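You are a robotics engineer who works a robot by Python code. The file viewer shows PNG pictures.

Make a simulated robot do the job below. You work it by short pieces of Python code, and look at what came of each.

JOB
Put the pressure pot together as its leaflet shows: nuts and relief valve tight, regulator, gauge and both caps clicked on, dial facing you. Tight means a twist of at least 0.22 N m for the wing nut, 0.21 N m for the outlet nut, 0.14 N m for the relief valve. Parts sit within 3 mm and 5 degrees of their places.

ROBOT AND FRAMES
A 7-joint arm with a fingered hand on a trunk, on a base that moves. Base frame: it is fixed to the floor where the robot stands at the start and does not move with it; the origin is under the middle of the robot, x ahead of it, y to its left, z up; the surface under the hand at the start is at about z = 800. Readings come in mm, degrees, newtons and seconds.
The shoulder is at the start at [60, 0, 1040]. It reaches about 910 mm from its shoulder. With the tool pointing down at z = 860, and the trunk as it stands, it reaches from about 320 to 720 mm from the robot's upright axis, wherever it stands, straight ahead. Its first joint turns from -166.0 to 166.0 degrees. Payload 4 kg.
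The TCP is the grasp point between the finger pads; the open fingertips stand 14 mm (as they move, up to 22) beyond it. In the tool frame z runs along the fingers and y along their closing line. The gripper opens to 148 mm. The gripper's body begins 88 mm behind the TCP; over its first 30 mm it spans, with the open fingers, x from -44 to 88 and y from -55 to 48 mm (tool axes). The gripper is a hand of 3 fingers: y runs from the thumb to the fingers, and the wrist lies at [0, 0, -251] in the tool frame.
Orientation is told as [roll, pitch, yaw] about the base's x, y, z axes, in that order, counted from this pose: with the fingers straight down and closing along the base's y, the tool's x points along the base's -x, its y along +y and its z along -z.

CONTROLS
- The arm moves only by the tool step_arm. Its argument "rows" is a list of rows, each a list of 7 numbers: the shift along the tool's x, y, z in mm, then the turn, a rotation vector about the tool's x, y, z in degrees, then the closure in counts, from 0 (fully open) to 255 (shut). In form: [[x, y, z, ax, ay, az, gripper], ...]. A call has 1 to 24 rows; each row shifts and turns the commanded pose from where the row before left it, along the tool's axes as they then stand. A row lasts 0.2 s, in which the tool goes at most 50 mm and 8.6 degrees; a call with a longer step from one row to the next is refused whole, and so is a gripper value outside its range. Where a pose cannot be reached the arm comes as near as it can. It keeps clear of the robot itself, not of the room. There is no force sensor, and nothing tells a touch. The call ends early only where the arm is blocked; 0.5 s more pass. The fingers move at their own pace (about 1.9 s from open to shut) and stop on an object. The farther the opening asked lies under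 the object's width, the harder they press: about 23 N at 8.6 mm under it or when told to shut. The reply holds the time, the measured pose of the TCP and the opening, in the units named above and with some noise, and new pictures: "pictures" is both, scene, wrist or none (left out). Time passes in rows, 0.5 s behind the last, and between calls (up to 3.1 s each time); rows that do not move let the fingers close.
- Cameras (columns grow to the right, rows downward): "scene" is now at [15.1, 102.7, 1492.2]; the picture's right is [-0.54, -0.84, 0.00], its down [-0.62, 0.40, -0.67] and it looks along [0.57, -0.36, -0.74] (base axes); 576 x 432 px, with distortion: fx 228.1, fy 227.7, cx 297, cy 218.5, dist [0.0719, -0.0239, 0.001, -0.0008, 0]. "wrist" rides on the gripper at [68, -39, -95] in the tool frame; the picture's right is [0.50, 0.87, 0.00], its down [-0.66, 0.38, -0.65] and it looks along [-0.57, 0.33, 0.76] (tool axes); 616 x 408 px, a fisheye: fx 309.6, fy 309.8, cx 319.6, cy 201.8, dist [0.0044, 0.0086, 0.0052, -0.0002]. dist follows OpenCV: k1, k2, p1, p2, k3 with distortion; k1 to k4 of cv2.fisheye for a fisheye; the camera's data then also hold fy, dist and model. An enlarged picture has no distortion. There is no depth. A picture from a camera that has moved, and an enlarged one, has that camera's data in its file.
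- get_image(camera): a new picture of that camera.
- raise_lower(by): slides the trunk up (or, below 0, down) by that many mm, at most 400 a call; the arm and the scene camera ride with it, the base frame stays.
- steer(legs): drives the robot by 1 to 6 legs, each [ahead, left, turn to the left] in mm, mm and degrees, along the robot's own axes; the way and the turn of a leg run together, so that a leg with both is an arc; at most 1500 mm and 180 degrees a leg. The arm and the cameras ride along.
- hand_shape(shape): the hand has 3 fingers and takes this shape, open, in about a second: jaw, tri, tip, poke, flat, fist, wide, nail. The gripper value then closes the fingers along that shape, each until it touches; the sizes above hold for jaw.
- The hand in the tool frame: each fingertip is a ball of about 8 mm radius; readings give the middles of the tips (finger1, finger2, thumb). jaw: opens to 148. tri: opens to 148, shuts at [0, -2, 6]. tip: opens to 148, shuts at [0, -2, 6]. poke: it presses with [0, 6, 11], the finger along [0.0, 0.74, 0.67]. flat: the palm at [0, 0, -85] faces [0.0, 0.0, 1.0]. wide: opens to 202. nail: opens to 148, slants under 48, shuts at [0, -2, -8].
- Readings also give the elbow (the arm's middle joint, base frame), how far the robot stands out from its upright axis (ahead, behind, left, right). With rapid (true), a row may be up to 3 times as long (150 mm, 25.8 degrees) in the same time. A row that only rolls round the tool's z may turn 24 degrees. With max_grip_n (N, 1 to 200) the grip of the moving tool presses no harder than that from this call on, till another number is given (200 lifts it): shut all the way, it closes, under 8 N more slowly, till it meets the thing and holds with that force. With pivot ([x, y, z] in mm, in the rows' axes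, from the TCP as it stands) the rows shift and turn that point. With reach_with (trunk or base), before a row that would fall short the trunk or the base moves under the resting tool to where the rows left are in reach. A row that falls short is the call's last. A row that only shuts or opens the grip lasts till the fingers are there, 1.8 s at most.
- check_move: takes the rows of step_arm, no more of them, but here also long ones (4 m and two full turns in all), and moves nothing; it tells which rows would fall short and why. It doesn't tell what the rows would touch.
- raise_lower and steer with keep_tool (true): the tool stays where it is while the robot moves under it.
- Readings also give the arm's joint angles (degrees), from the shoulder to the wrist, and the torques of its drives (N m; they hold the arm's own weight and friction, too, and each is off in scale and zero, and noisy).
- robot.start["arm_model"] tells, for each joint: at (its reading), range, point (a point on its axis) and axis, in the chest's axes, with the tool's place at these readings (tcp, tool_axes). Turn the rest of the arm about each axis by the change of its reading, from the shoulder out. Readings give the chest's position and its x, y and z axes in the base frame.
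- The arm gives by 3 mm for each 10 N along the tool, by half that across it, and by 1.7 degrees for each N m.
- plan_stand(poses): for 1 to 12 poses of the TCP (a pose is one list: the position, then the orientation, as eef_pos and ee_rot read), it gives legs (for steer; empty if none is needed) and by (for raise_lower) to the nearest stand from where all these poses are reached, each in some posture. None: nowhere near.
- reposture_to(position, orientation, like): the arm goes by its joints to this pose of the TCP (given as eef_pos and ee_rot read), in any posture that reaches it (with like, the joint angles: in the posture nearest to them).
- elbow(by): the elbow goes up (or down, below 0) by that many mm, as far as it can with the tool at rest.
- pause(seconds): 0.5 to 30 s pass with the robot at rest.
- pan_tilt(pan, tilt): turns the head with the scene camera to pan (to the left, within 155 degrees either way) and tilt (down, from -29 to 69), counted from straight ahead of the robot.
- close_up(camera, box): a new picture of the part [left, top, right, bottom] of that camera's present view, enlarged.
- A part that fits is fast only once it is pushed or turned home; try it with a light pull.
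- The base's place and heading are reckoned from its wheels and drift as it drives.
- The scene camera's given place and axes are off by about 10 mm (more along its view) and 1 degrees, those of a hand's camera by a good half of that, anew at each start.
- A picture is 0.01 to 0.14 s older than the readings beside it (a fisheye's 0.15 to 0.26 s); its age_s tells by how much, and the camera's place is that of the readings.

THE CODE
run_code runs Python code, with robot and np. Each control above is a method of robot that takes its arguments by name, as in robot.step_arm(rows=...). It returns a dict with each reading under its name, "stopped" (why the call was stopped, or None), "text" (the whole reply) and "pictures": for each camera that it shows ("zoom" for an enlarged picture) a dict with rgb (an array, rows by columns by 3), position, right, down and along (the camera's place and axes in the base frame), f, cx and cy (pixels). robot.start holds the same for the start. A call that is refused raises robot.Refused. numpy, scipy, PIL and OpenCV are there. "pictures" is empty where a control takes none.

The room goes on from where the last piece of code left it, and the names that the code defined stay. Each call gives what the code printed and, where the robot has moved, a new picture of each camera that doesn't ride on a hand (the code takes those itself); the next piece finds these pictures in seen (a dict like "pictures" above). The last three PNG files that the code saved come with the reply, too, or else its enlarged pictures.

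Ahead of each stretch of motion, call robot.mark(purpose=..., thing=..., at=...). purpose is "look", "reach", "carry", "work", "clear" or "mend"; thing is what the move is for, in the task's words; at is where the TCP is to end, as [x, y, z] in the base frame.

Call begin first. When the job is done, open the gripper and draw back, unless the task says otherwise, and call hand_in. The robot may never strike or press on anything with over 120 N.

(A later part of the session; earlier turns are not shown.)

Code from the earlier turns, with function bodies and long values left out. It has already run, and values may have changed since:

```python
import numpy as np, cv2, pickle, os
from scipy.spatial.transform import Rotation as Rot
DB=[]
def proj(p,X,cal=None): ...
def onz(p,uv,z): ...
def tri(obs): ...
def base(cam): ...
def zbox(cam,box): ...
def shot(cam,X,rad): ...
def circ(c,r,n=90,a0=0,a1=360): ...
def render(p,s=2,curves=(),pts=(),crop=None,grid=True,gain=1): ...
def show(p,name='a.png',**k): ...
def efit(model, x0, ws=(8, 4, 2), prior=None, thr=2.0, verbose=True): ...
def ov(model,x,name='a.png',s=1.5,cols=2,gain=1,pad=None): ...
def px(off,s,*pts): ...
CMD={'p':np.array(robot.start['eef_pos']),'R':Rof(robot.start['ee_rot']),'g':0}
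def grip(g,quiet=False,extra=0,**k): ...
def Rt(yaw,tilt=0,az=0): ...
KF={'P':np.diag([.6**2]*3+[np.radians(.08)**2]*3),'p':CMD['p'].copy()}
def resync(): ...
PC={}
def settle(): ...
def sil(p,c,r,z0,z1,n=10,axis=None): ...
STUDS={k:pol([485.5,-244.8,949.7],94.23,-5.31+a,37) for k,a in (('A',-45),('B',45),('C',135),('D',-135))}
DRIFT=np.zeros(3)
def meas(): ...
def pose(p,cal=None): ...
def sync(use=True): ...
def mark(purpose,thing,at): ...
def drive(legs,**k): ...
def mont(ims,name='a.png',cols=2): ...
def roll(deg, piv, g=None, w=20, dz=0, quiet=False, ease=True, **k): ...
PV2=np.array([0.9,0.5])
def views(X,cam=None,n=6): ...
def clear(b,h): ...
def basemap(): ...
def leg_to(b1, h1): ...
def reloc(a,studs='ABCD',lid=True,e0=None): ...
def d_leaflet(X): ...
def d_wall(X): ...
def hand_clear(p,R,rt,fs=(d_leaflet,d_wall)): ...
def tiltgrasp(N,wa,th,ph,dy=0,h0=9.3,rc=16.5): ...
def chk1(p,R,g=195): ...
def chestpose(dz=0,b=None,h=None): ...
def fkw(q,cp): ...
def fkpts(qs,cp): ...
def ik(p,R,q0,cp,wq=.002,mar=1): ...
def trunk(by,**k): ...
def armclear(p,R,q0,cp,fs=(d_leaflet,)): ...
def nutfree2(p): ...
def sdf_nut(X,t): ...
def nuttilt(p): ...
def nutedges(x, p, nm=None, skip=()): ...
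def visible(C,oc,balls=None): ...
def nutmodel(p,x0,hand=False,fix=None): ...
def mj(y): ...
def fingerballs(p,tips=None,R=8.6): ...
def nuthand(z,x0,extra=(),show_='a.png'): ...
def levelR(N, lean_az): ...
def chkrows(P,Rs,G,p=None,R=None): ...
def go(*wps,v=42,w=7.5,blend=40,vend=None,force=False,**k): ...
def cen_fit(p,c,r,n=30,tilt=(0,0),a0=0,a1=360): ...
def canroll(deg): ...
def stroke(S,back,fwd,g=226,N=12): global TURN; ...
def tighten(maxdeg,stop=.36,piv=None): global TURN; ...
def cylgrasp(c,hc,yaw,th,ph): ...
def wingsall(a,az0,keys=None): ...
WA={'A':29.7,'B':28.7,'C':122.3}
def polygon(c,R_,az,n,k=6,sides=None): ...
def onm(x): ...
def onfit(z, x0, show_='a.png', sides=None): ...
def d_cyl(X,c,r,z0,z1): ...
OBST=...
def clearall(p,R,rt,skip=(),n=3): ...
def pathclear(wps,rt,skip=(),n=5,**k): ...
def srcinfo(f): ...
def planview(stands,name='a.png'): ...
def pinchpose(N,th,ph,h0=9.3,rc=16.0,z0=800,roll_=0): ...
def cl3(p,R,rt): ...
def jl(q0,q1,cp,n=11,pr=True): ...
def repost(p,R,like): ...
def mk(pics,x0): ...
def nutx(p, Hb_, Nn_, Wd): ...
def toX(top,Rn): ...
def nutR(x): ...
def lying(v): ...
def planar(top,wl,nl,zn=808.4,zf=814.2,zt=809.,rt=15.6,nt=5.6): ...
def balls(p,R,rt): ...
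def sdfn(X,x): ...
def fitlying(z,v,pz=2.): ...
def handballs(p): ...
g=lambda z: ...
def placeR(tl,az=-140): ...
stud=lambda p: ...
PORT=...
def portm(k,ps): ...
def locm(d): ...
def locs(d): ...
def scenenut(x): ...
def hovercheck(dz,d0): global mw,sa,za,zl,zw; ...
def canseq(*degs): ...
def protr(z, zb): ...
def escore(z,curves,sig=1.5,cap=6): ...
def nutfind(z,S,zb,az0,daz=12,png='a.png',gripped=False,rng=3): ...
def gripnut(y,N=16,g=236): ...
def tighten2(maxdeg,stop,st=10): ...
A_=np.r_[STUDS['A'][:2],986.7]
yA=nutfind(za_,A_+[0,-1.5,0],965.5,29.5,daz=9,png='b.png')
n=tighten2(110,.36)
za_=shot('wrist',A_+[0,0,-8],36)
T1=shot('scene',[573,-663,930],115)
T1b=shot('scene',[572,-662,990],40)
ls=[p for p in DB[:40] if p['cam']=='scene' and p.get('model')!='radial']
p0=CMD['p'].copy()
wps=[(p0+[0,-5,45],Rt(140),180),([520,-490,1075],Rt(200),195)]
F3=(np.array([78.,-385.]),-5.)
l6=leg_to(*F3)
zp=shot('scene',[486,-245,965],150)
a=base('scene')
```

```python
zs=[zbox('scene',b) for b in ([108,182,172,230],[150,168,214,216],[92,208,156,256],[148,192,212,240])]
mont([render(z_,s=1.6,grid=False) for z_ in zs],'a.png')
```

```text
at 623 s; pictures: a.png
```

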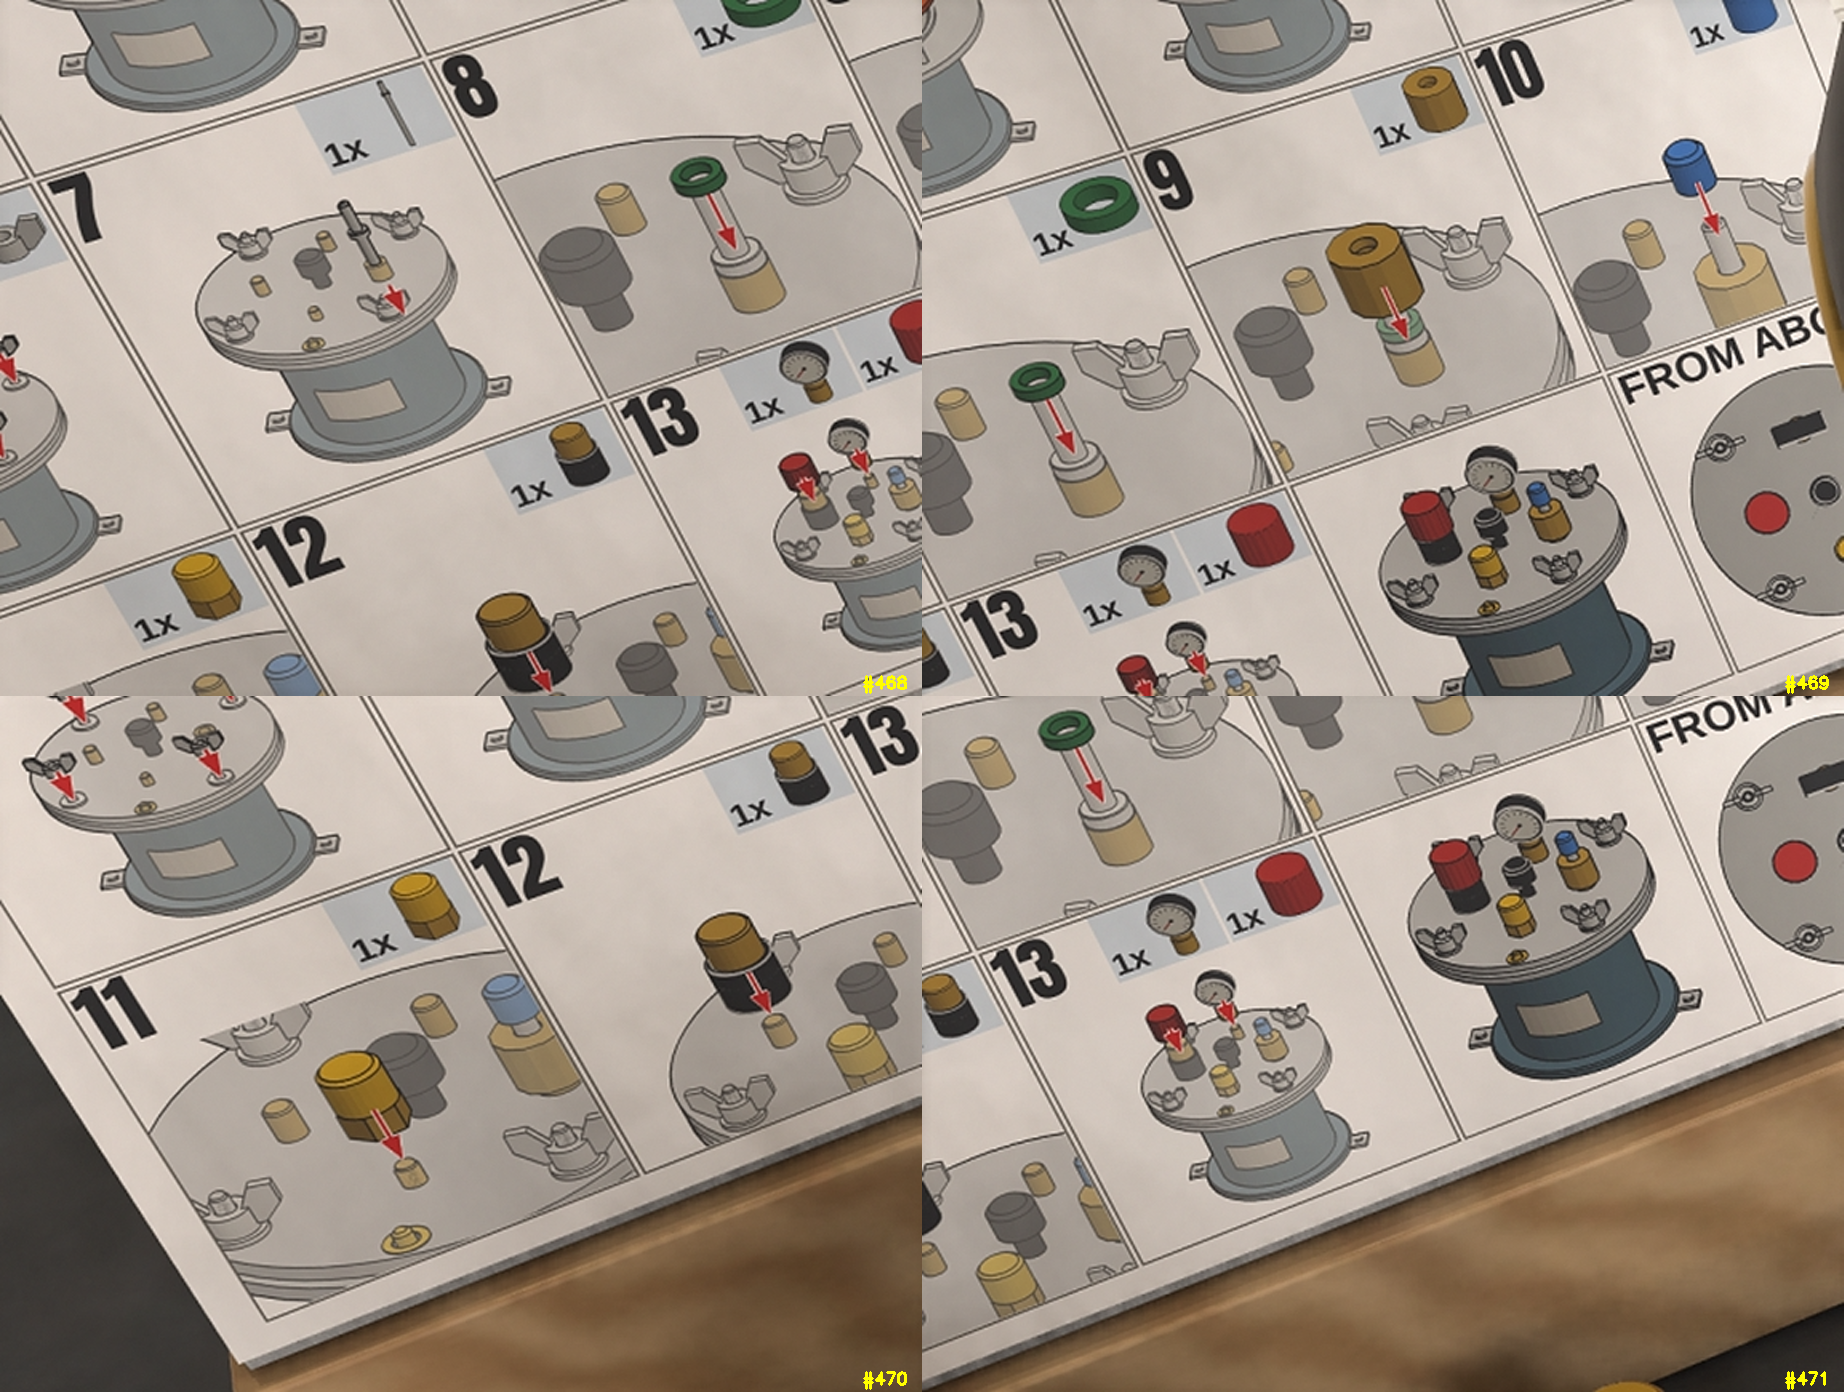

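```python
def axf(x): a=np.array([x[3],x[4],100.]); return a/np.linalg.norm(a)
def acirc(c,ax,r,n=40,a0=0,a1=360):
    e1=np.cross([0,1.,0],ax); e1/=np.linalg.norm(e1); e2=np.cross(ax,e1); a=np.radians(np.linspace(a0,a1,n)); return c+r*(np.outer(np.cos(a),e1)+np.outer(np.sin(a),e2))
def caz(p,c): o,_=pose(p); return np.degrees(np.arctan2(o[1]-c[1],o[0]-c[0]))
def tubefull(ps,L=150):
    # x: top xyz, slope x,y (per 100), r, collar top below top, collar r, collar thickness, hole r
    def m(x):
        ax=axf(x); c=x[:3]; out=[]
        for p in ps:
            a=caz(p,c)
            out+=[(p,s,0) for s in sil(p,c,x[5],-x[6]+10,-2,10,ax)]
            if L: out+=[(p,s,0) for s in sil(p,c,x[5],-L,-x[6]-x[8]-12,24,ax)]
            out+=[(p,acirc(c,ax,x[9],24),0),(p,acirc(c-x[6]*ax,ax,x[7],30,a-125,a+125),0),(p,acirc(c-(x[6]+x[8])*ax,ax,x[7],20,a-80,a+80),0)]
        return out
    return m
X,e=tri([(T1b,px([864,0],1.5,(1304,270))[0]),(DB[371],px(0,2,(348,21))[0])]); print(X,e)
print(tri([(T1b,px([864,0],1.5,(1313,383))[0]),(DB[371],px(0,2,(351,49))[0])]))
xt=np.r_[X,-2.8,3.0,5,38,8.8,5,3]
m=tubefull([T1,T1b,DB[371]],L=140)
xt=efit(m,xt,ws=(4,3,2)); ov(m,xt,'a.png',pad=25,cols=3)
```

```text
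[ 575.41 -666.49 1001.89] [0.45, 0.45]
(array([ 576.75, -666.87,  964.94]), [1.02, 1.02])
fit [ 579.22 -669.03  999.01    0.16   -0.16    4.96   34.87    9.11    5.01    2.94] n 352 of 426 med 0.23 px in 0.83
at 623 s; pictures: a.png
```

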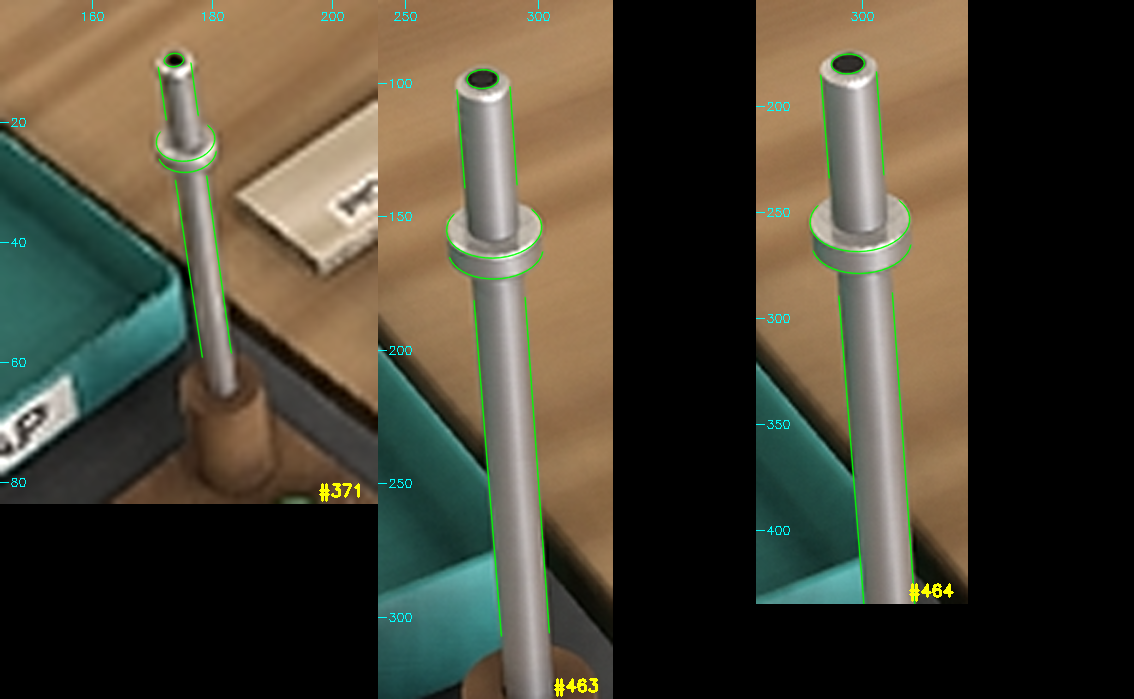

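```python
w0=shot('wrist',[577,-667,930],120)
TT=np.array([577,-667.5,1000.5]); OBST['tube']=(TT[:2],9.5,800,1001)
wps=[(TT+[-8,25,52],Rt(232),205),(TT+[0,0,32],Rt(240),205)]
print(pathclear(wps,None,blend=25)); go(*wps,blend=25,vend=4); settle(); sync()
w1=shot('wrist',TT-[0,0,25],55); w2=shot('wrist',TT-[0,0,100],100)
m=tubefull([T1,T1b,w1],L=70); x0=xt.copy(); x0[:3]=TT
mont([render(w0,s=1.0),render(w1,s=1.0,curves=[k[1] for k in m(x0) if k[0] is w1]),render(w2,s=1.)],'a.png',3)
```

```text
8 [(20.3, 'tube'), (150.4, 'wnA'), (152.7, 'flange'), (166.2, 'holder'), (176.6, 'gauge')]
[(20.3, 'tube'), (150.4, 'wnA'), (152.7, 'flange'), (166.2, 'holder'), (176.6, 'gauge')]
t 624.8 pos [ 575.4 -667.2 1033.8] rot [   0.1     0.   -119.94] err [-1.6  0.3  1.3] [-0.05 -0.09  0.06] gap 28.5 g 205 
  q [3.4, 35.9, -37.3, 81.3, 22.2, 70.2, -17.9] tq [-0.43, -15.54, -2.88, -6.12, -0.06, 0.02, -0.02] 
  tips [[19.6, 10.9, 6.4], [-18.8, 10.7, 6.2], [0.1, -22.7, 6.5]] chest [77.4, -382.0, 1106.2]
at 625 s; pictures: scene, a.png
```

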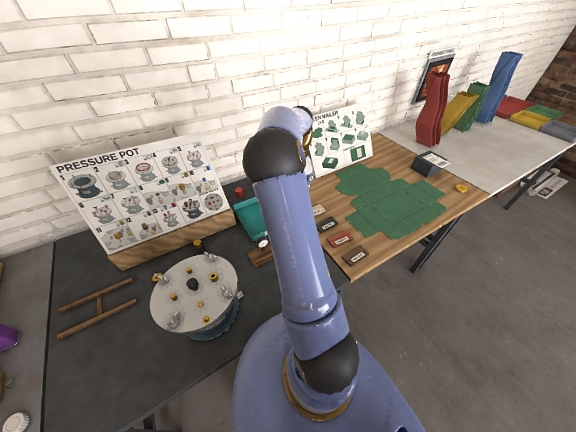

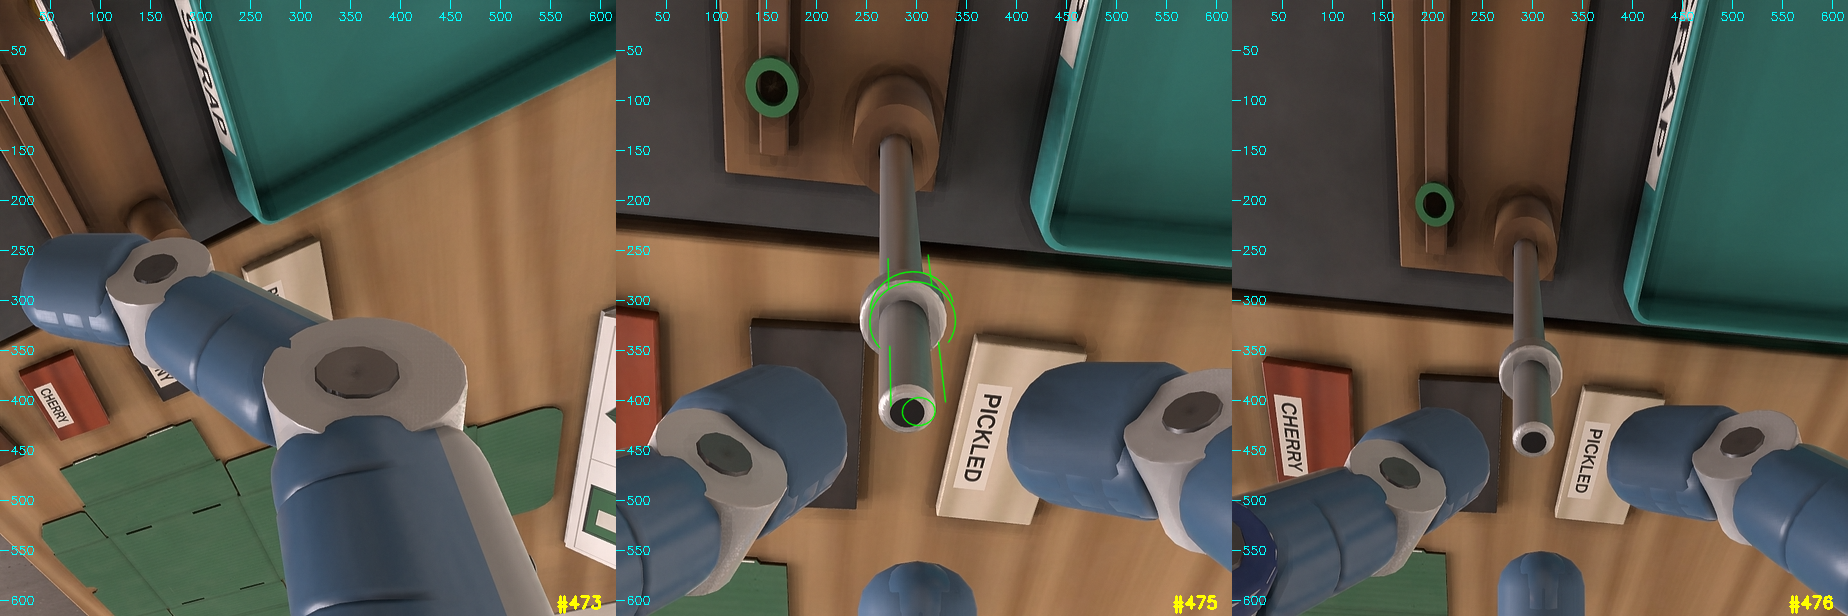

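```python
X,e=tri([(T1b,px([864,0],1.5,(1304,270))[0]),(w1,(291,411))]); print(X,e)
x0[:3]=X; m=tubefull([T1,T1b,w1],L=135)
xt=efit(m,x0,ws=(4,3,2)); ov(m,xt,'a.png',pad=25,cols=3)
mw_=tubefull([w1],L=135); xtw=efit(lambda y:mw_(np.r_[y[:5],xt[5:]]),xt[:5],ws=(3,2),prior=lambda y:[y[3]/.5,y[4]/.5])
print('holder',tri([(T1,px(0,1.5,(445,491))[0]),(w1,(280,146))]))
print('ring',tri([(T1,px(0,1.5,(486,628))[0]),(w1,(156,89))]))
```

```text
[ 574.89 -666.41 1002.47] [0.19, 0.19]
fit [ 574.83 -666.28 1002.77   -0.05    0.07    5.07   35.      9.17    4.68    3.02] n 380 of 426 med 0.24 px in 0.84
fit [ 574.84 -666.35 1002.68   -0.01   -0.52] n 137 of 142 med 0.12 px in 0.91
holder (array([ 574.75, -665.02,  847.87]), [1.24, 1.24])
ring (array([ 532.57, -653.94,  817.16]), [0.23, 0.23])
at 625 s; pictures: a.png
```

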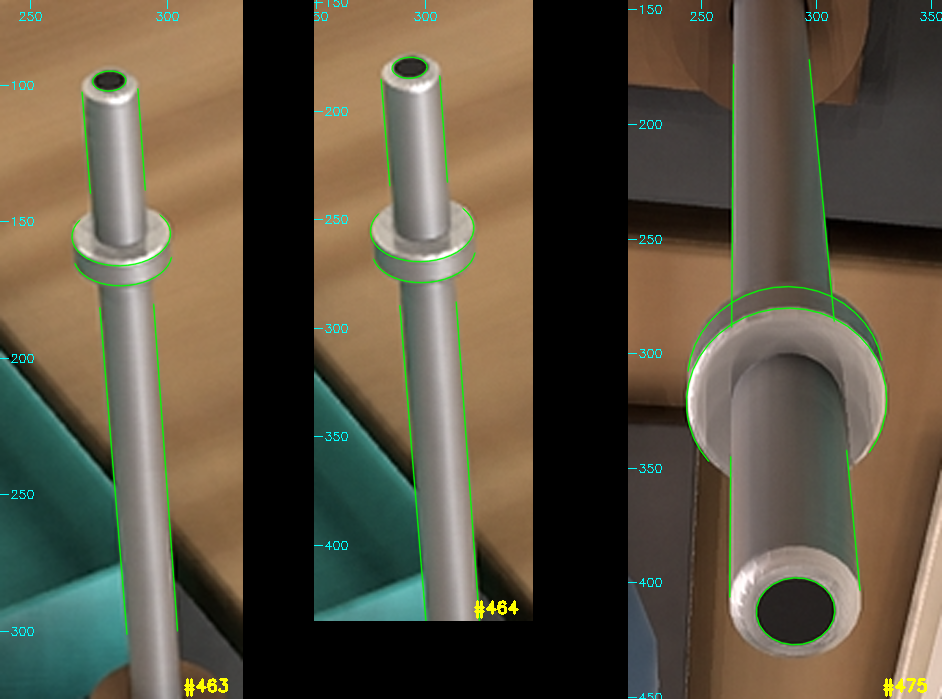

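```python
TT=np.array([574.85,-666.3,1002.7]); R=Rt(240)
pg=np.r_[TT[:2],TT[2]-12]-R@[.3,0,0]
go((pg+[0,0,20],R,210),(pg,R,214),v=16,vend=3,blend=6,quiet=True); grip(244,max_grip_n=10)
wg=shot('wrist',TT-[0,0,25],50)
mark('carry','dip tube',np.r_[PORT['O'][:2],1008])
go((pg+[0,0,62],R,244),v=16,vend=8); settle()
w1=shot('wrist',TT+[0,0,62-25],50); w2=shot('wrist',TT+[0,0,62-190],30)
mont([render(wg,s=1.),render(w1,s=1.),render(w2,s=1.)],'a.png',3)
```

```text
t 627.7 pos [ 574.8  -666.91  991.1 ] rot [   0.1     0.   -120.04] err [ 0.1  -0.35  0.4 ] [-0.05 -0.09 -0.04] gap 9.1 g 244 
  q [3.9, 38.2, -35.7, 85.4, 23.6, 64.1, -19.1] tq [0.12, -15.39, -3.0, -6.13, -0.02, 0.04, -0.01] 
  tips [[9.3, 4.7, 5.5], [-8.5, 5.0, 5.1], [-0.5, -11.3, 4.7]] chest [77.5, -381.9, 1106.2] 
t 629.4 pos [ 571.79 -666.24 1052.2 ] rot [   0.1     0.   -120.04] err [-2.91  0.32 -0.5 ] [-0.05 -0.09 -0.04] gap 8.0 g 244 
  q [2.5, 34.9, -38.9, 80.0, 22.1, 72.7, -17.8] tq [0.24, -14.67, -2.81, -6.57, -0.01, 0.05, -0.04] 
  tips [[9.3, 4.7, 5.5], [-8.5, 5.0, 5.1], [-0.5, -11.3, 4.7]] chest [77.4, -381.9, 1106.6]
at 630 s; pictures: scene, a.png
```

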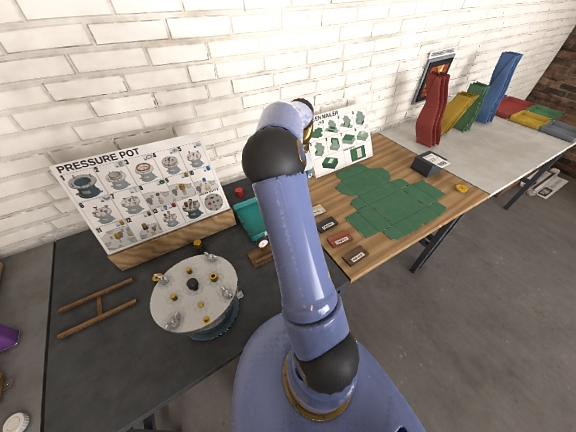

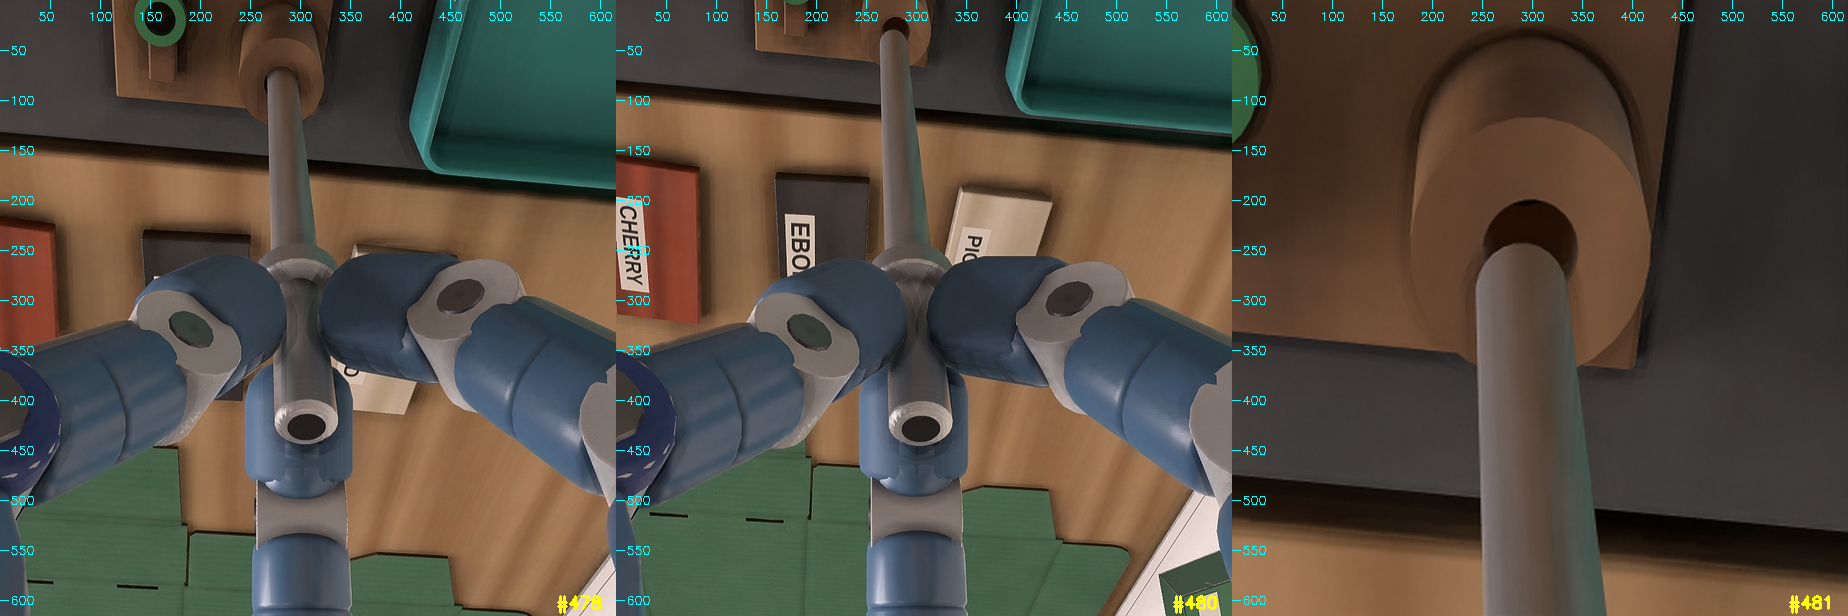

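```python
O=PORT['O'][:3].copy()
hov=O+[0,0,185+14]-R@[.3,0,0]
wps=[([560,-610,1140],R,244),([492,-385,1198],R,244),(hov+[0,0,10],R,244),(hov,R,244)]
go(*wps,v=36,vend=3,blend=50); settle(); sync()
w2=shot('wrist',O+[0,0,10],26); s2=shot('scene',O+[0,0,20],36); w1=shot('wrist',CMD['p']-[0,0,40],62)
mont([render(w2,s=1.),render(s2,s=1.),render(w1,s=1.)],'a.png',3)
```

```text
t 633.3 pos [ 480.95 -296.71 1180.  ] rot [   0.1    -0.1  -120.04] err [ 1.46 -0.82  0.35] [-0.14 -0.04 -0.04] gap 7.7 g 244 
  q [-40.7, -1.4, -20.0, 100.1, -0.6, 81.2, 45.9] tq [0.4, -7.61, -0.27, -6.76, 0.08, -0.02, -0.05] 
  tips [[10.4, 5.4, 5.7], [-9.7, 4.8, 6.1], [-0.5, -11.8, 6.6]] chest [77.4, -381.9, 1106.6]
at 634 s; pictures: scene, a.png
```

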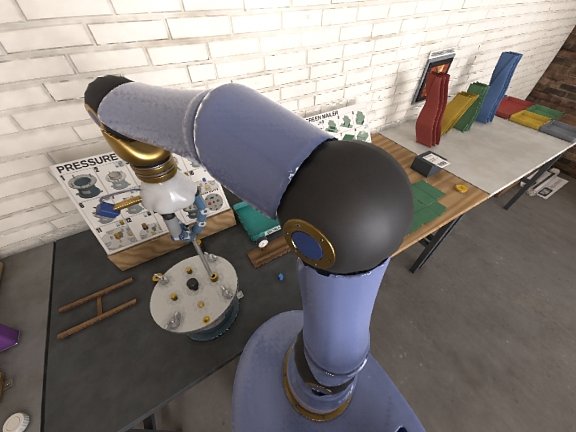

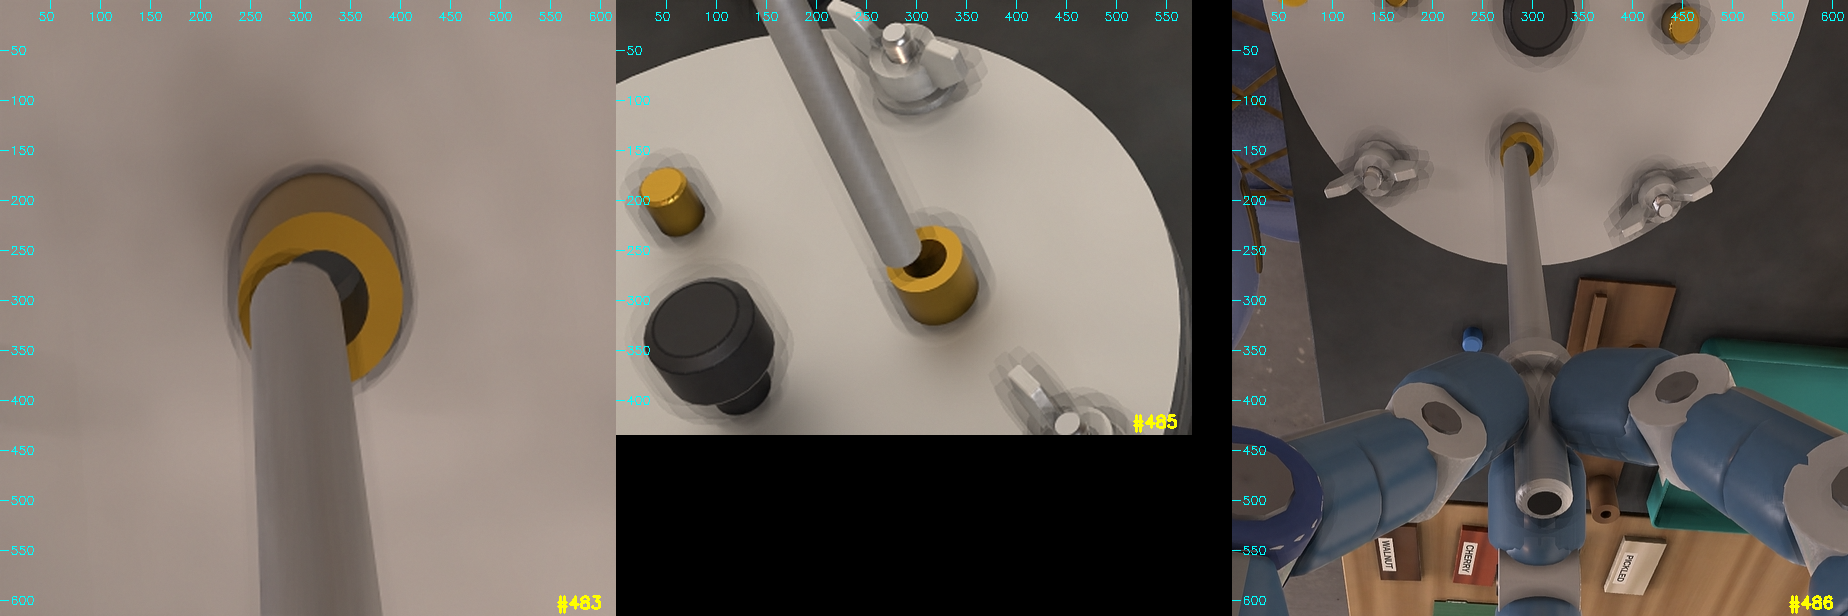

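```python
def tie(p,model,ws=(8,4,2),n=2):
    # shift this pose's camera sideways so the given fixed features fit
    k=(p['cam'],p['n']); PC.pop(k,None); o,Rc=pose(p)
    def m(d):
        sh=np.r_[d[0],d[1],0]; PC[k]=np.r_[0,0,0,sh]; return model()
    d=efit(m,[0,0],ws=ws); m(d); return d
def tubetip(w2,s2,x0,png='a.png'):
    Oo=PORT['O']
    tie(w2,lambda:[(w2,circ(O,Oo[3],50,*(caz(w2,O)+np.array([-100,70]))),0),(w2,circ(O,Oo[5],20,*(caz(w2,O)+np.array([-100,-10]))),0)]+[(w2,circ([O[0],O[1],962.7],Oo[3],20,*(caz(w2,O)+np.array([-55,55]))),0)])
    tie(s2,lambda:[(s2,circ(O,Oo[3],50,*(caz(s2,O)+np.array([-30,150]))),0),(s2,circ(O,Oo[5],20,*(caz(s2,O)+np.array([-10,140]))),0)]+[(s2,s_,0) for s_ in sil(s2,O,Oo[3],965,978)])
    def m(x):
        ax=axf(x); out=[]
        for p,L in ((w2,75),(s2,75)):
            out+=[(p,s_,0) for s_ in sil(p,x[:3],5.03,3,L,30,ax)]; a=caz(p,x)
            out.append((p,acirc(x[:3]+x[5]*ax,ax,5.03-(1-x[5])*0,16,a-50,a+50),0))
        return out
    x=efit(lambda y:m(np.r_[y,0]),x0,ws=(10,5,3,2),thr=1.); print('tip-O',x[:3]-O,'slope',x[3:])
    mont([render(w2,s=1.4,curves=[k[1] for k in m(np.r_[x,0]) if k[0] is w2]+[circ(O,Oo[3]),circ(O,Oo[5])]),render(s2,s=3,crop=[150,100,430,380],curves=[k[1] for k in m(np.r_[x,0]) if k[0] is s2]+[circ(O,Oo[3]),circ(O,Oo[5])])],png)
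    return x
xt2=tubetip(w2,s2,np.r_[O+[-3,1,9],1.5,0])
```

```text
fit [-0.32 -0.19] n 29 of 90 med 0.41 px in 0.62
fit [0.18 0.11] n 88 of 90 med 0.14 px in 0.93
fit [ 477.95 -294.74  991.39    0.66    3.07] n 118 of 152 med 0.53 px in 0.57
tip-O [-1.69  0.89 10.74] slope [0.66 3.07]
at 634 s; pictures: a.png
```

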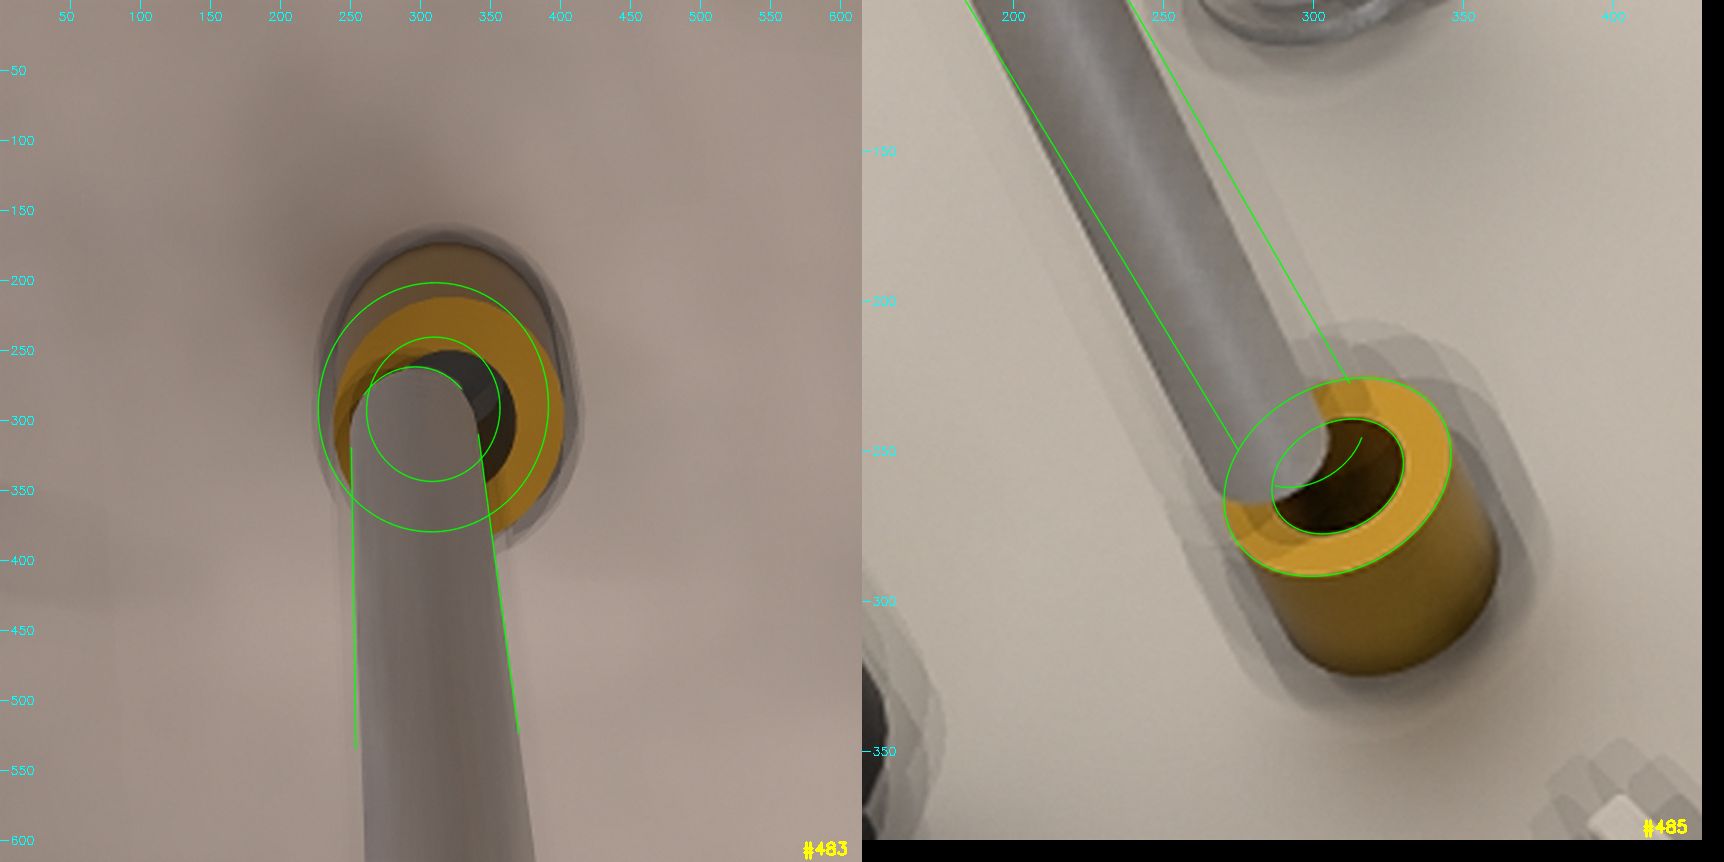

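```python
YEL=[.5,.3,-.8]
def tie(p,model,d0=(0,0),ws=(8,4,2)):
    k=(p['cam'],p['n'])
    def m(d): PC[k]=np.r_[0,0,0,d[0],d[1],0]; return model()
    d=efit(m,d0,ws=ws); m(d); return d
def seed(p,uv,X):
    PC.pop((p['cam'],p['n']),None); return (X-onz(p,uv,X[2])[0])[:2]
def tubetip(w2,s2,uvp,uvw,uvs,png='a.png'):
    Oo=PORT['O']; aw=caz(w2,O); as_=caz(s2,O)
    tie(w2,lambda:[(w2,circ(O,Oo[3],50,aw-120,aw+120),0,YEL),(w2,circ(O,Oo[5],20,aw-100,aw),0,YEL)],d0=seed(w2,uvp,O) if uvp is not None else (0,0))
    tie(s2,lambda:[(s2,circ(O,Oo[3],50,as_-30,as_+150),0,YEL),(s2,circ(O,Oo[5],20,as_-10,as_+140),0,YEL)]+[(s2,s_,0) for s_ in sil(s2,O,Oo[3],965,978)])
    X,e=tri([(w2,uvw),(s2,uvs)]) if len(uvw)==2 else (np.array(uvw),0); print('seed',X-O,e)
    def m(x):
        ax=axf(x); out=[]
        for p,L in ((w2,75),(s2,75)):
            out+=[(p,s_,0) for s_ in sil(p,x[:3],5.03,3,L,30,ax)]; a=caz(p,x)
            out.append((p,acirc(x[:3],ax,5.03,16,a-50,a+50),0))
        return out
    top=CMD['p']+CMD['R']@[.3,0,0]; sl=(top-X)[:2]/(top-X)[2]*100
    x=efit(m,np.r_[X,sl],ws=(6,4,3,2),thr=1.); print('tip-O',x[:3]-O,'slope',x[3:],'expected',sl)
    mont([render(w2,s=1.4,curves=[k[1] for k in m(x) if k[0] is w2]+[circ(O,Oo[3]),circ(O,Oo[5])]),render(s2,s=3,crop=[150,100,430,380],curves=[k[1] for k in m(x) if k[0] is s2]+[circ(O,Oo[3]),circ(O,Oo[5])])],png)
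    return x
xt2=tubetip(w2,s2,(320,301),(295,309),(287,249))
```

```text
fit [-1.62  0.82] n 69 of 70 med 0.32 px in 0.91
fit [0.17 0.11] n 90 of 90 med 0.15 px in 0.91
seed [-3.21  3.2  13.5 ] [0.35, 0.35]
fit [ 476.3  -291.55  994.29    1.5    -1.59] n 143 of 152 med 0.22 px in 0.76
tip-O [-3.34  4.08 13.64] slope [ 1.5  -1.59] expected [ 2.03 -1.88]
at 634 s; pictures: a.png
```

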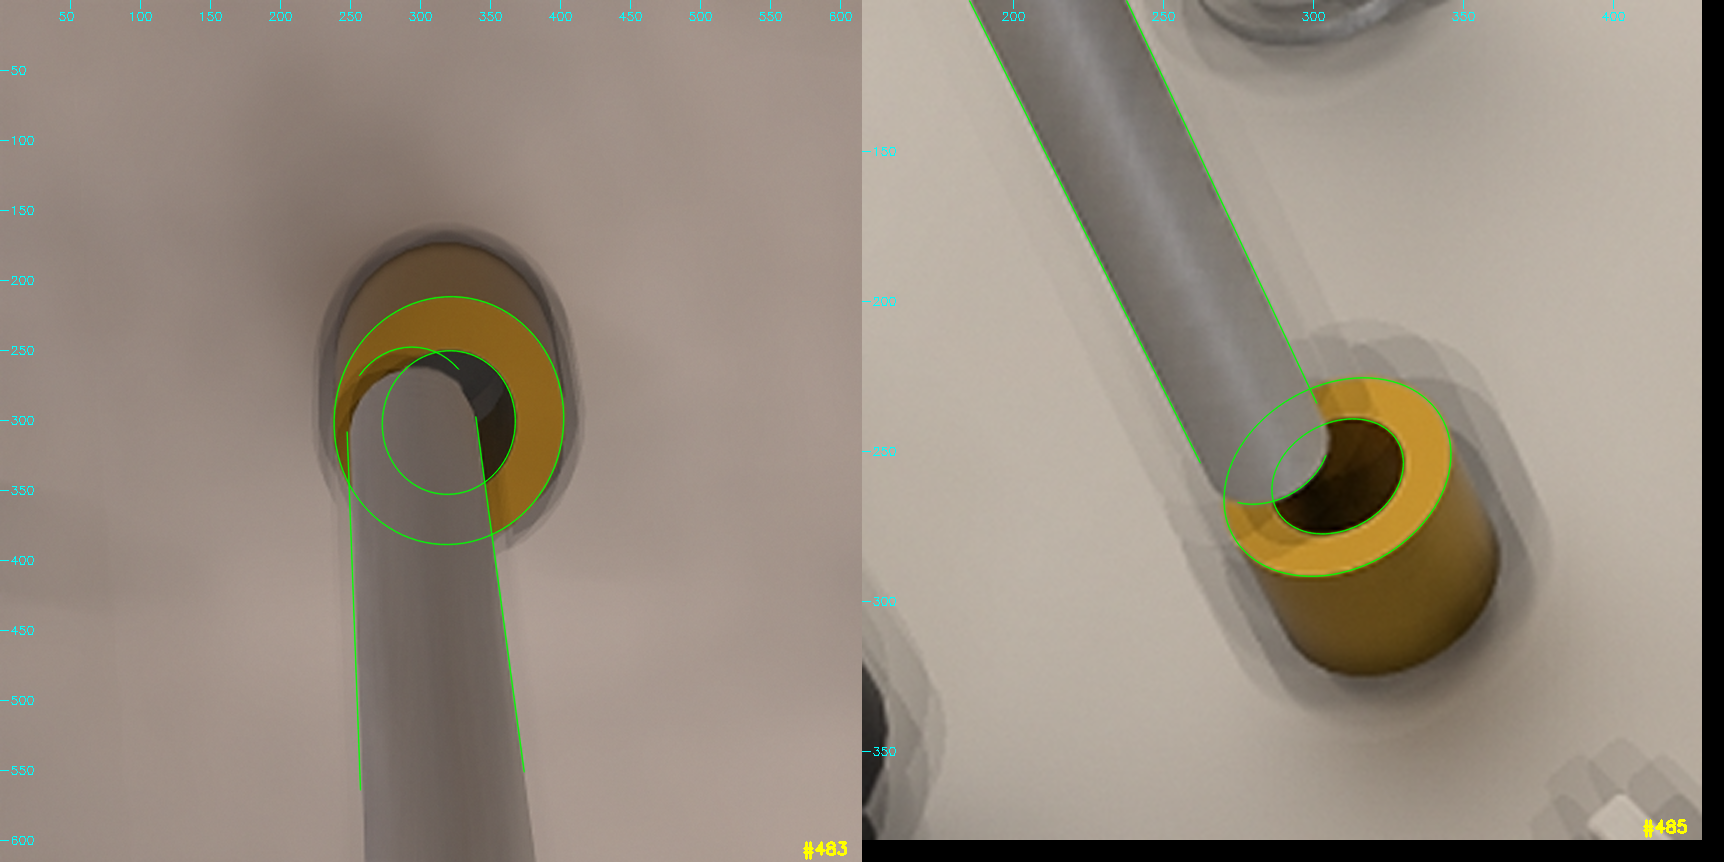

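```python
tip=xt2[:3]+[0,-.6,0]; ax=axf(np.r_[0,0,0,1.7,-1.7]); Q=Rot.from_rotvec(np.cross(ax,[0,0,1.])).as_matrix()
pn=O+[0,0,3.5]+Q@(CMD['p']-tip); Rn=Q@CMD['R']; print(pn-CMD['p'])
go((pn,Rn,244),v=5,vend=2); settle()
w2=shot('wrist',O+[0,0,5],26); s2=shot('scene',O+[0,0,20],36)
PC[('wrist',w2['n'])]=np.r_[0,0,0,-1.6,.8,0]; uvp=proj(w2,O)[0]
xt3=tubetip(w2,s2,uvp,O+[0,0,3.5],None)
```

```text
[  0.19  -0.33 -10.06]
t 635.0 pos [ 479.84 -295.82 1169.2 ] rot [   1.2    -0.1  -119.94] err [-0.39  0.69 -0.57] [ 0.28 -0.01  0.1 ] gap 8.9 g 244 
  q [-40.9, -1.8, -19.5, 102.4, -1.7, 78.6, 46.8] tq [0.15, -6.68, 0.01, -7.24, 0.06, 0.0, -0.05] 
  tips [[8.4, 5.1, 4.8], [-9.4, 4.9, 5.1], [-0.4, -11.9, 4.9]] chest [77.3, -381.9, 1106.6] 
fit [-1.63  1.42] n 70 of 70 med 0.38 px in 0.81
fit [0.21 0.11] n 89 of 90 med 0.18 px in 0.90
seed [0.  0.  3.5] 0
fit [ 478.57 -294.66  986.6     1.97   -0.32] n 117 of 152 med 0.24 px in 0.79
tip-O [-1.07  0.97  5.95] slope [ 1.97 -0.32] expected [ 0.4  -0.33]
at 636 s; pictures: scene, a.png
```

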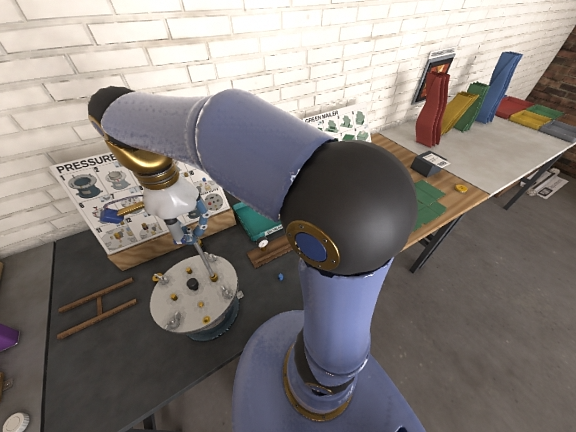

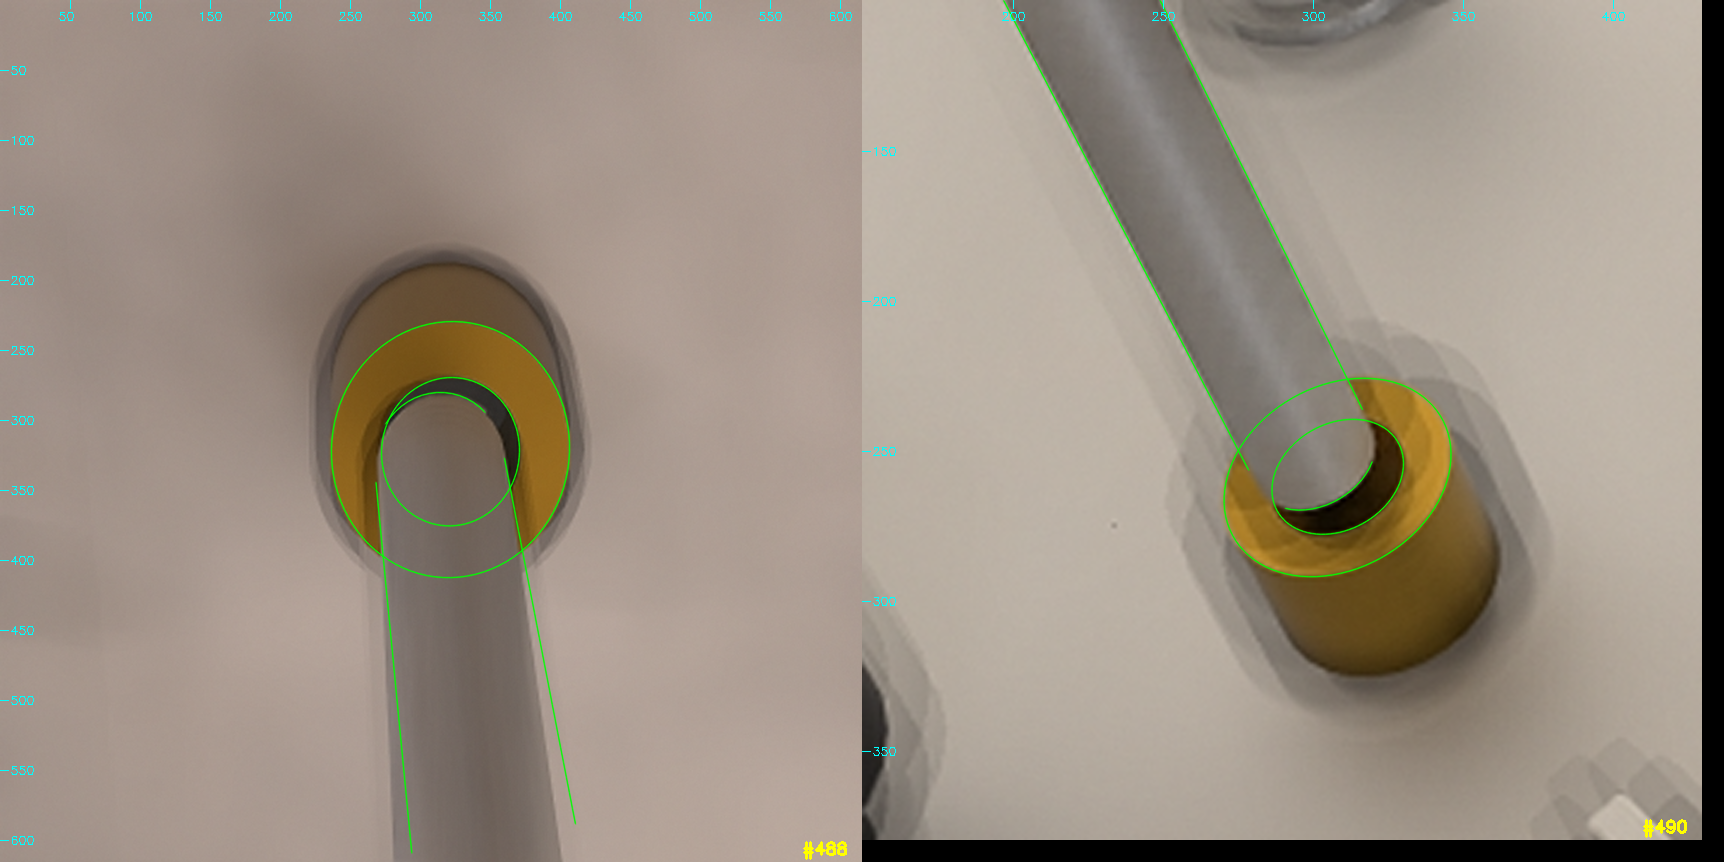

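```python
def mt(x):
    ax=axf(x); out=[]
    for p,L in ((w2,75),(s2,75)):
        out+=[(p,s_,0) for s_ in sil(p,x[:3],x[7],x[6]+1,L,30,ax)]; a=caz(p,x)
        if p is s2: out.append((p,acirc(x[:3],ax,x[5],24,a-70,a+70),0))
        else: out.append((p,acirc(x[:3]+x[6]*ax,ax,x[7],24,a-70,a+70),0))
    return out
x=efit(mt,np.r_[O+[-.6,.8,4],.3,-.3,4.3,4,4.97],ws=(3,2.5,2),thr=1.,prior=lambda x:[(x[3]-.3)/.2,(x[4]+.3)/.2]); print(x[:3]-O)
mont([render(w2,s=1.4,curves=[k[1] for k in mt(x) if k[0] is w2]),render(s2,s=6,crop=[230,180,370,320],curves=[k[1] for k in mt(x) if k[0] is s2])],'a.png')
```

```text
fit [ 478.75 -294.66  986.17    0.24   -0.27    4.9     1.17    5.  ] n 161 of 168 med 0.14 px in 0.98
[-0.89  0.97  5.52]
at 636 s; pictures: a.png
```

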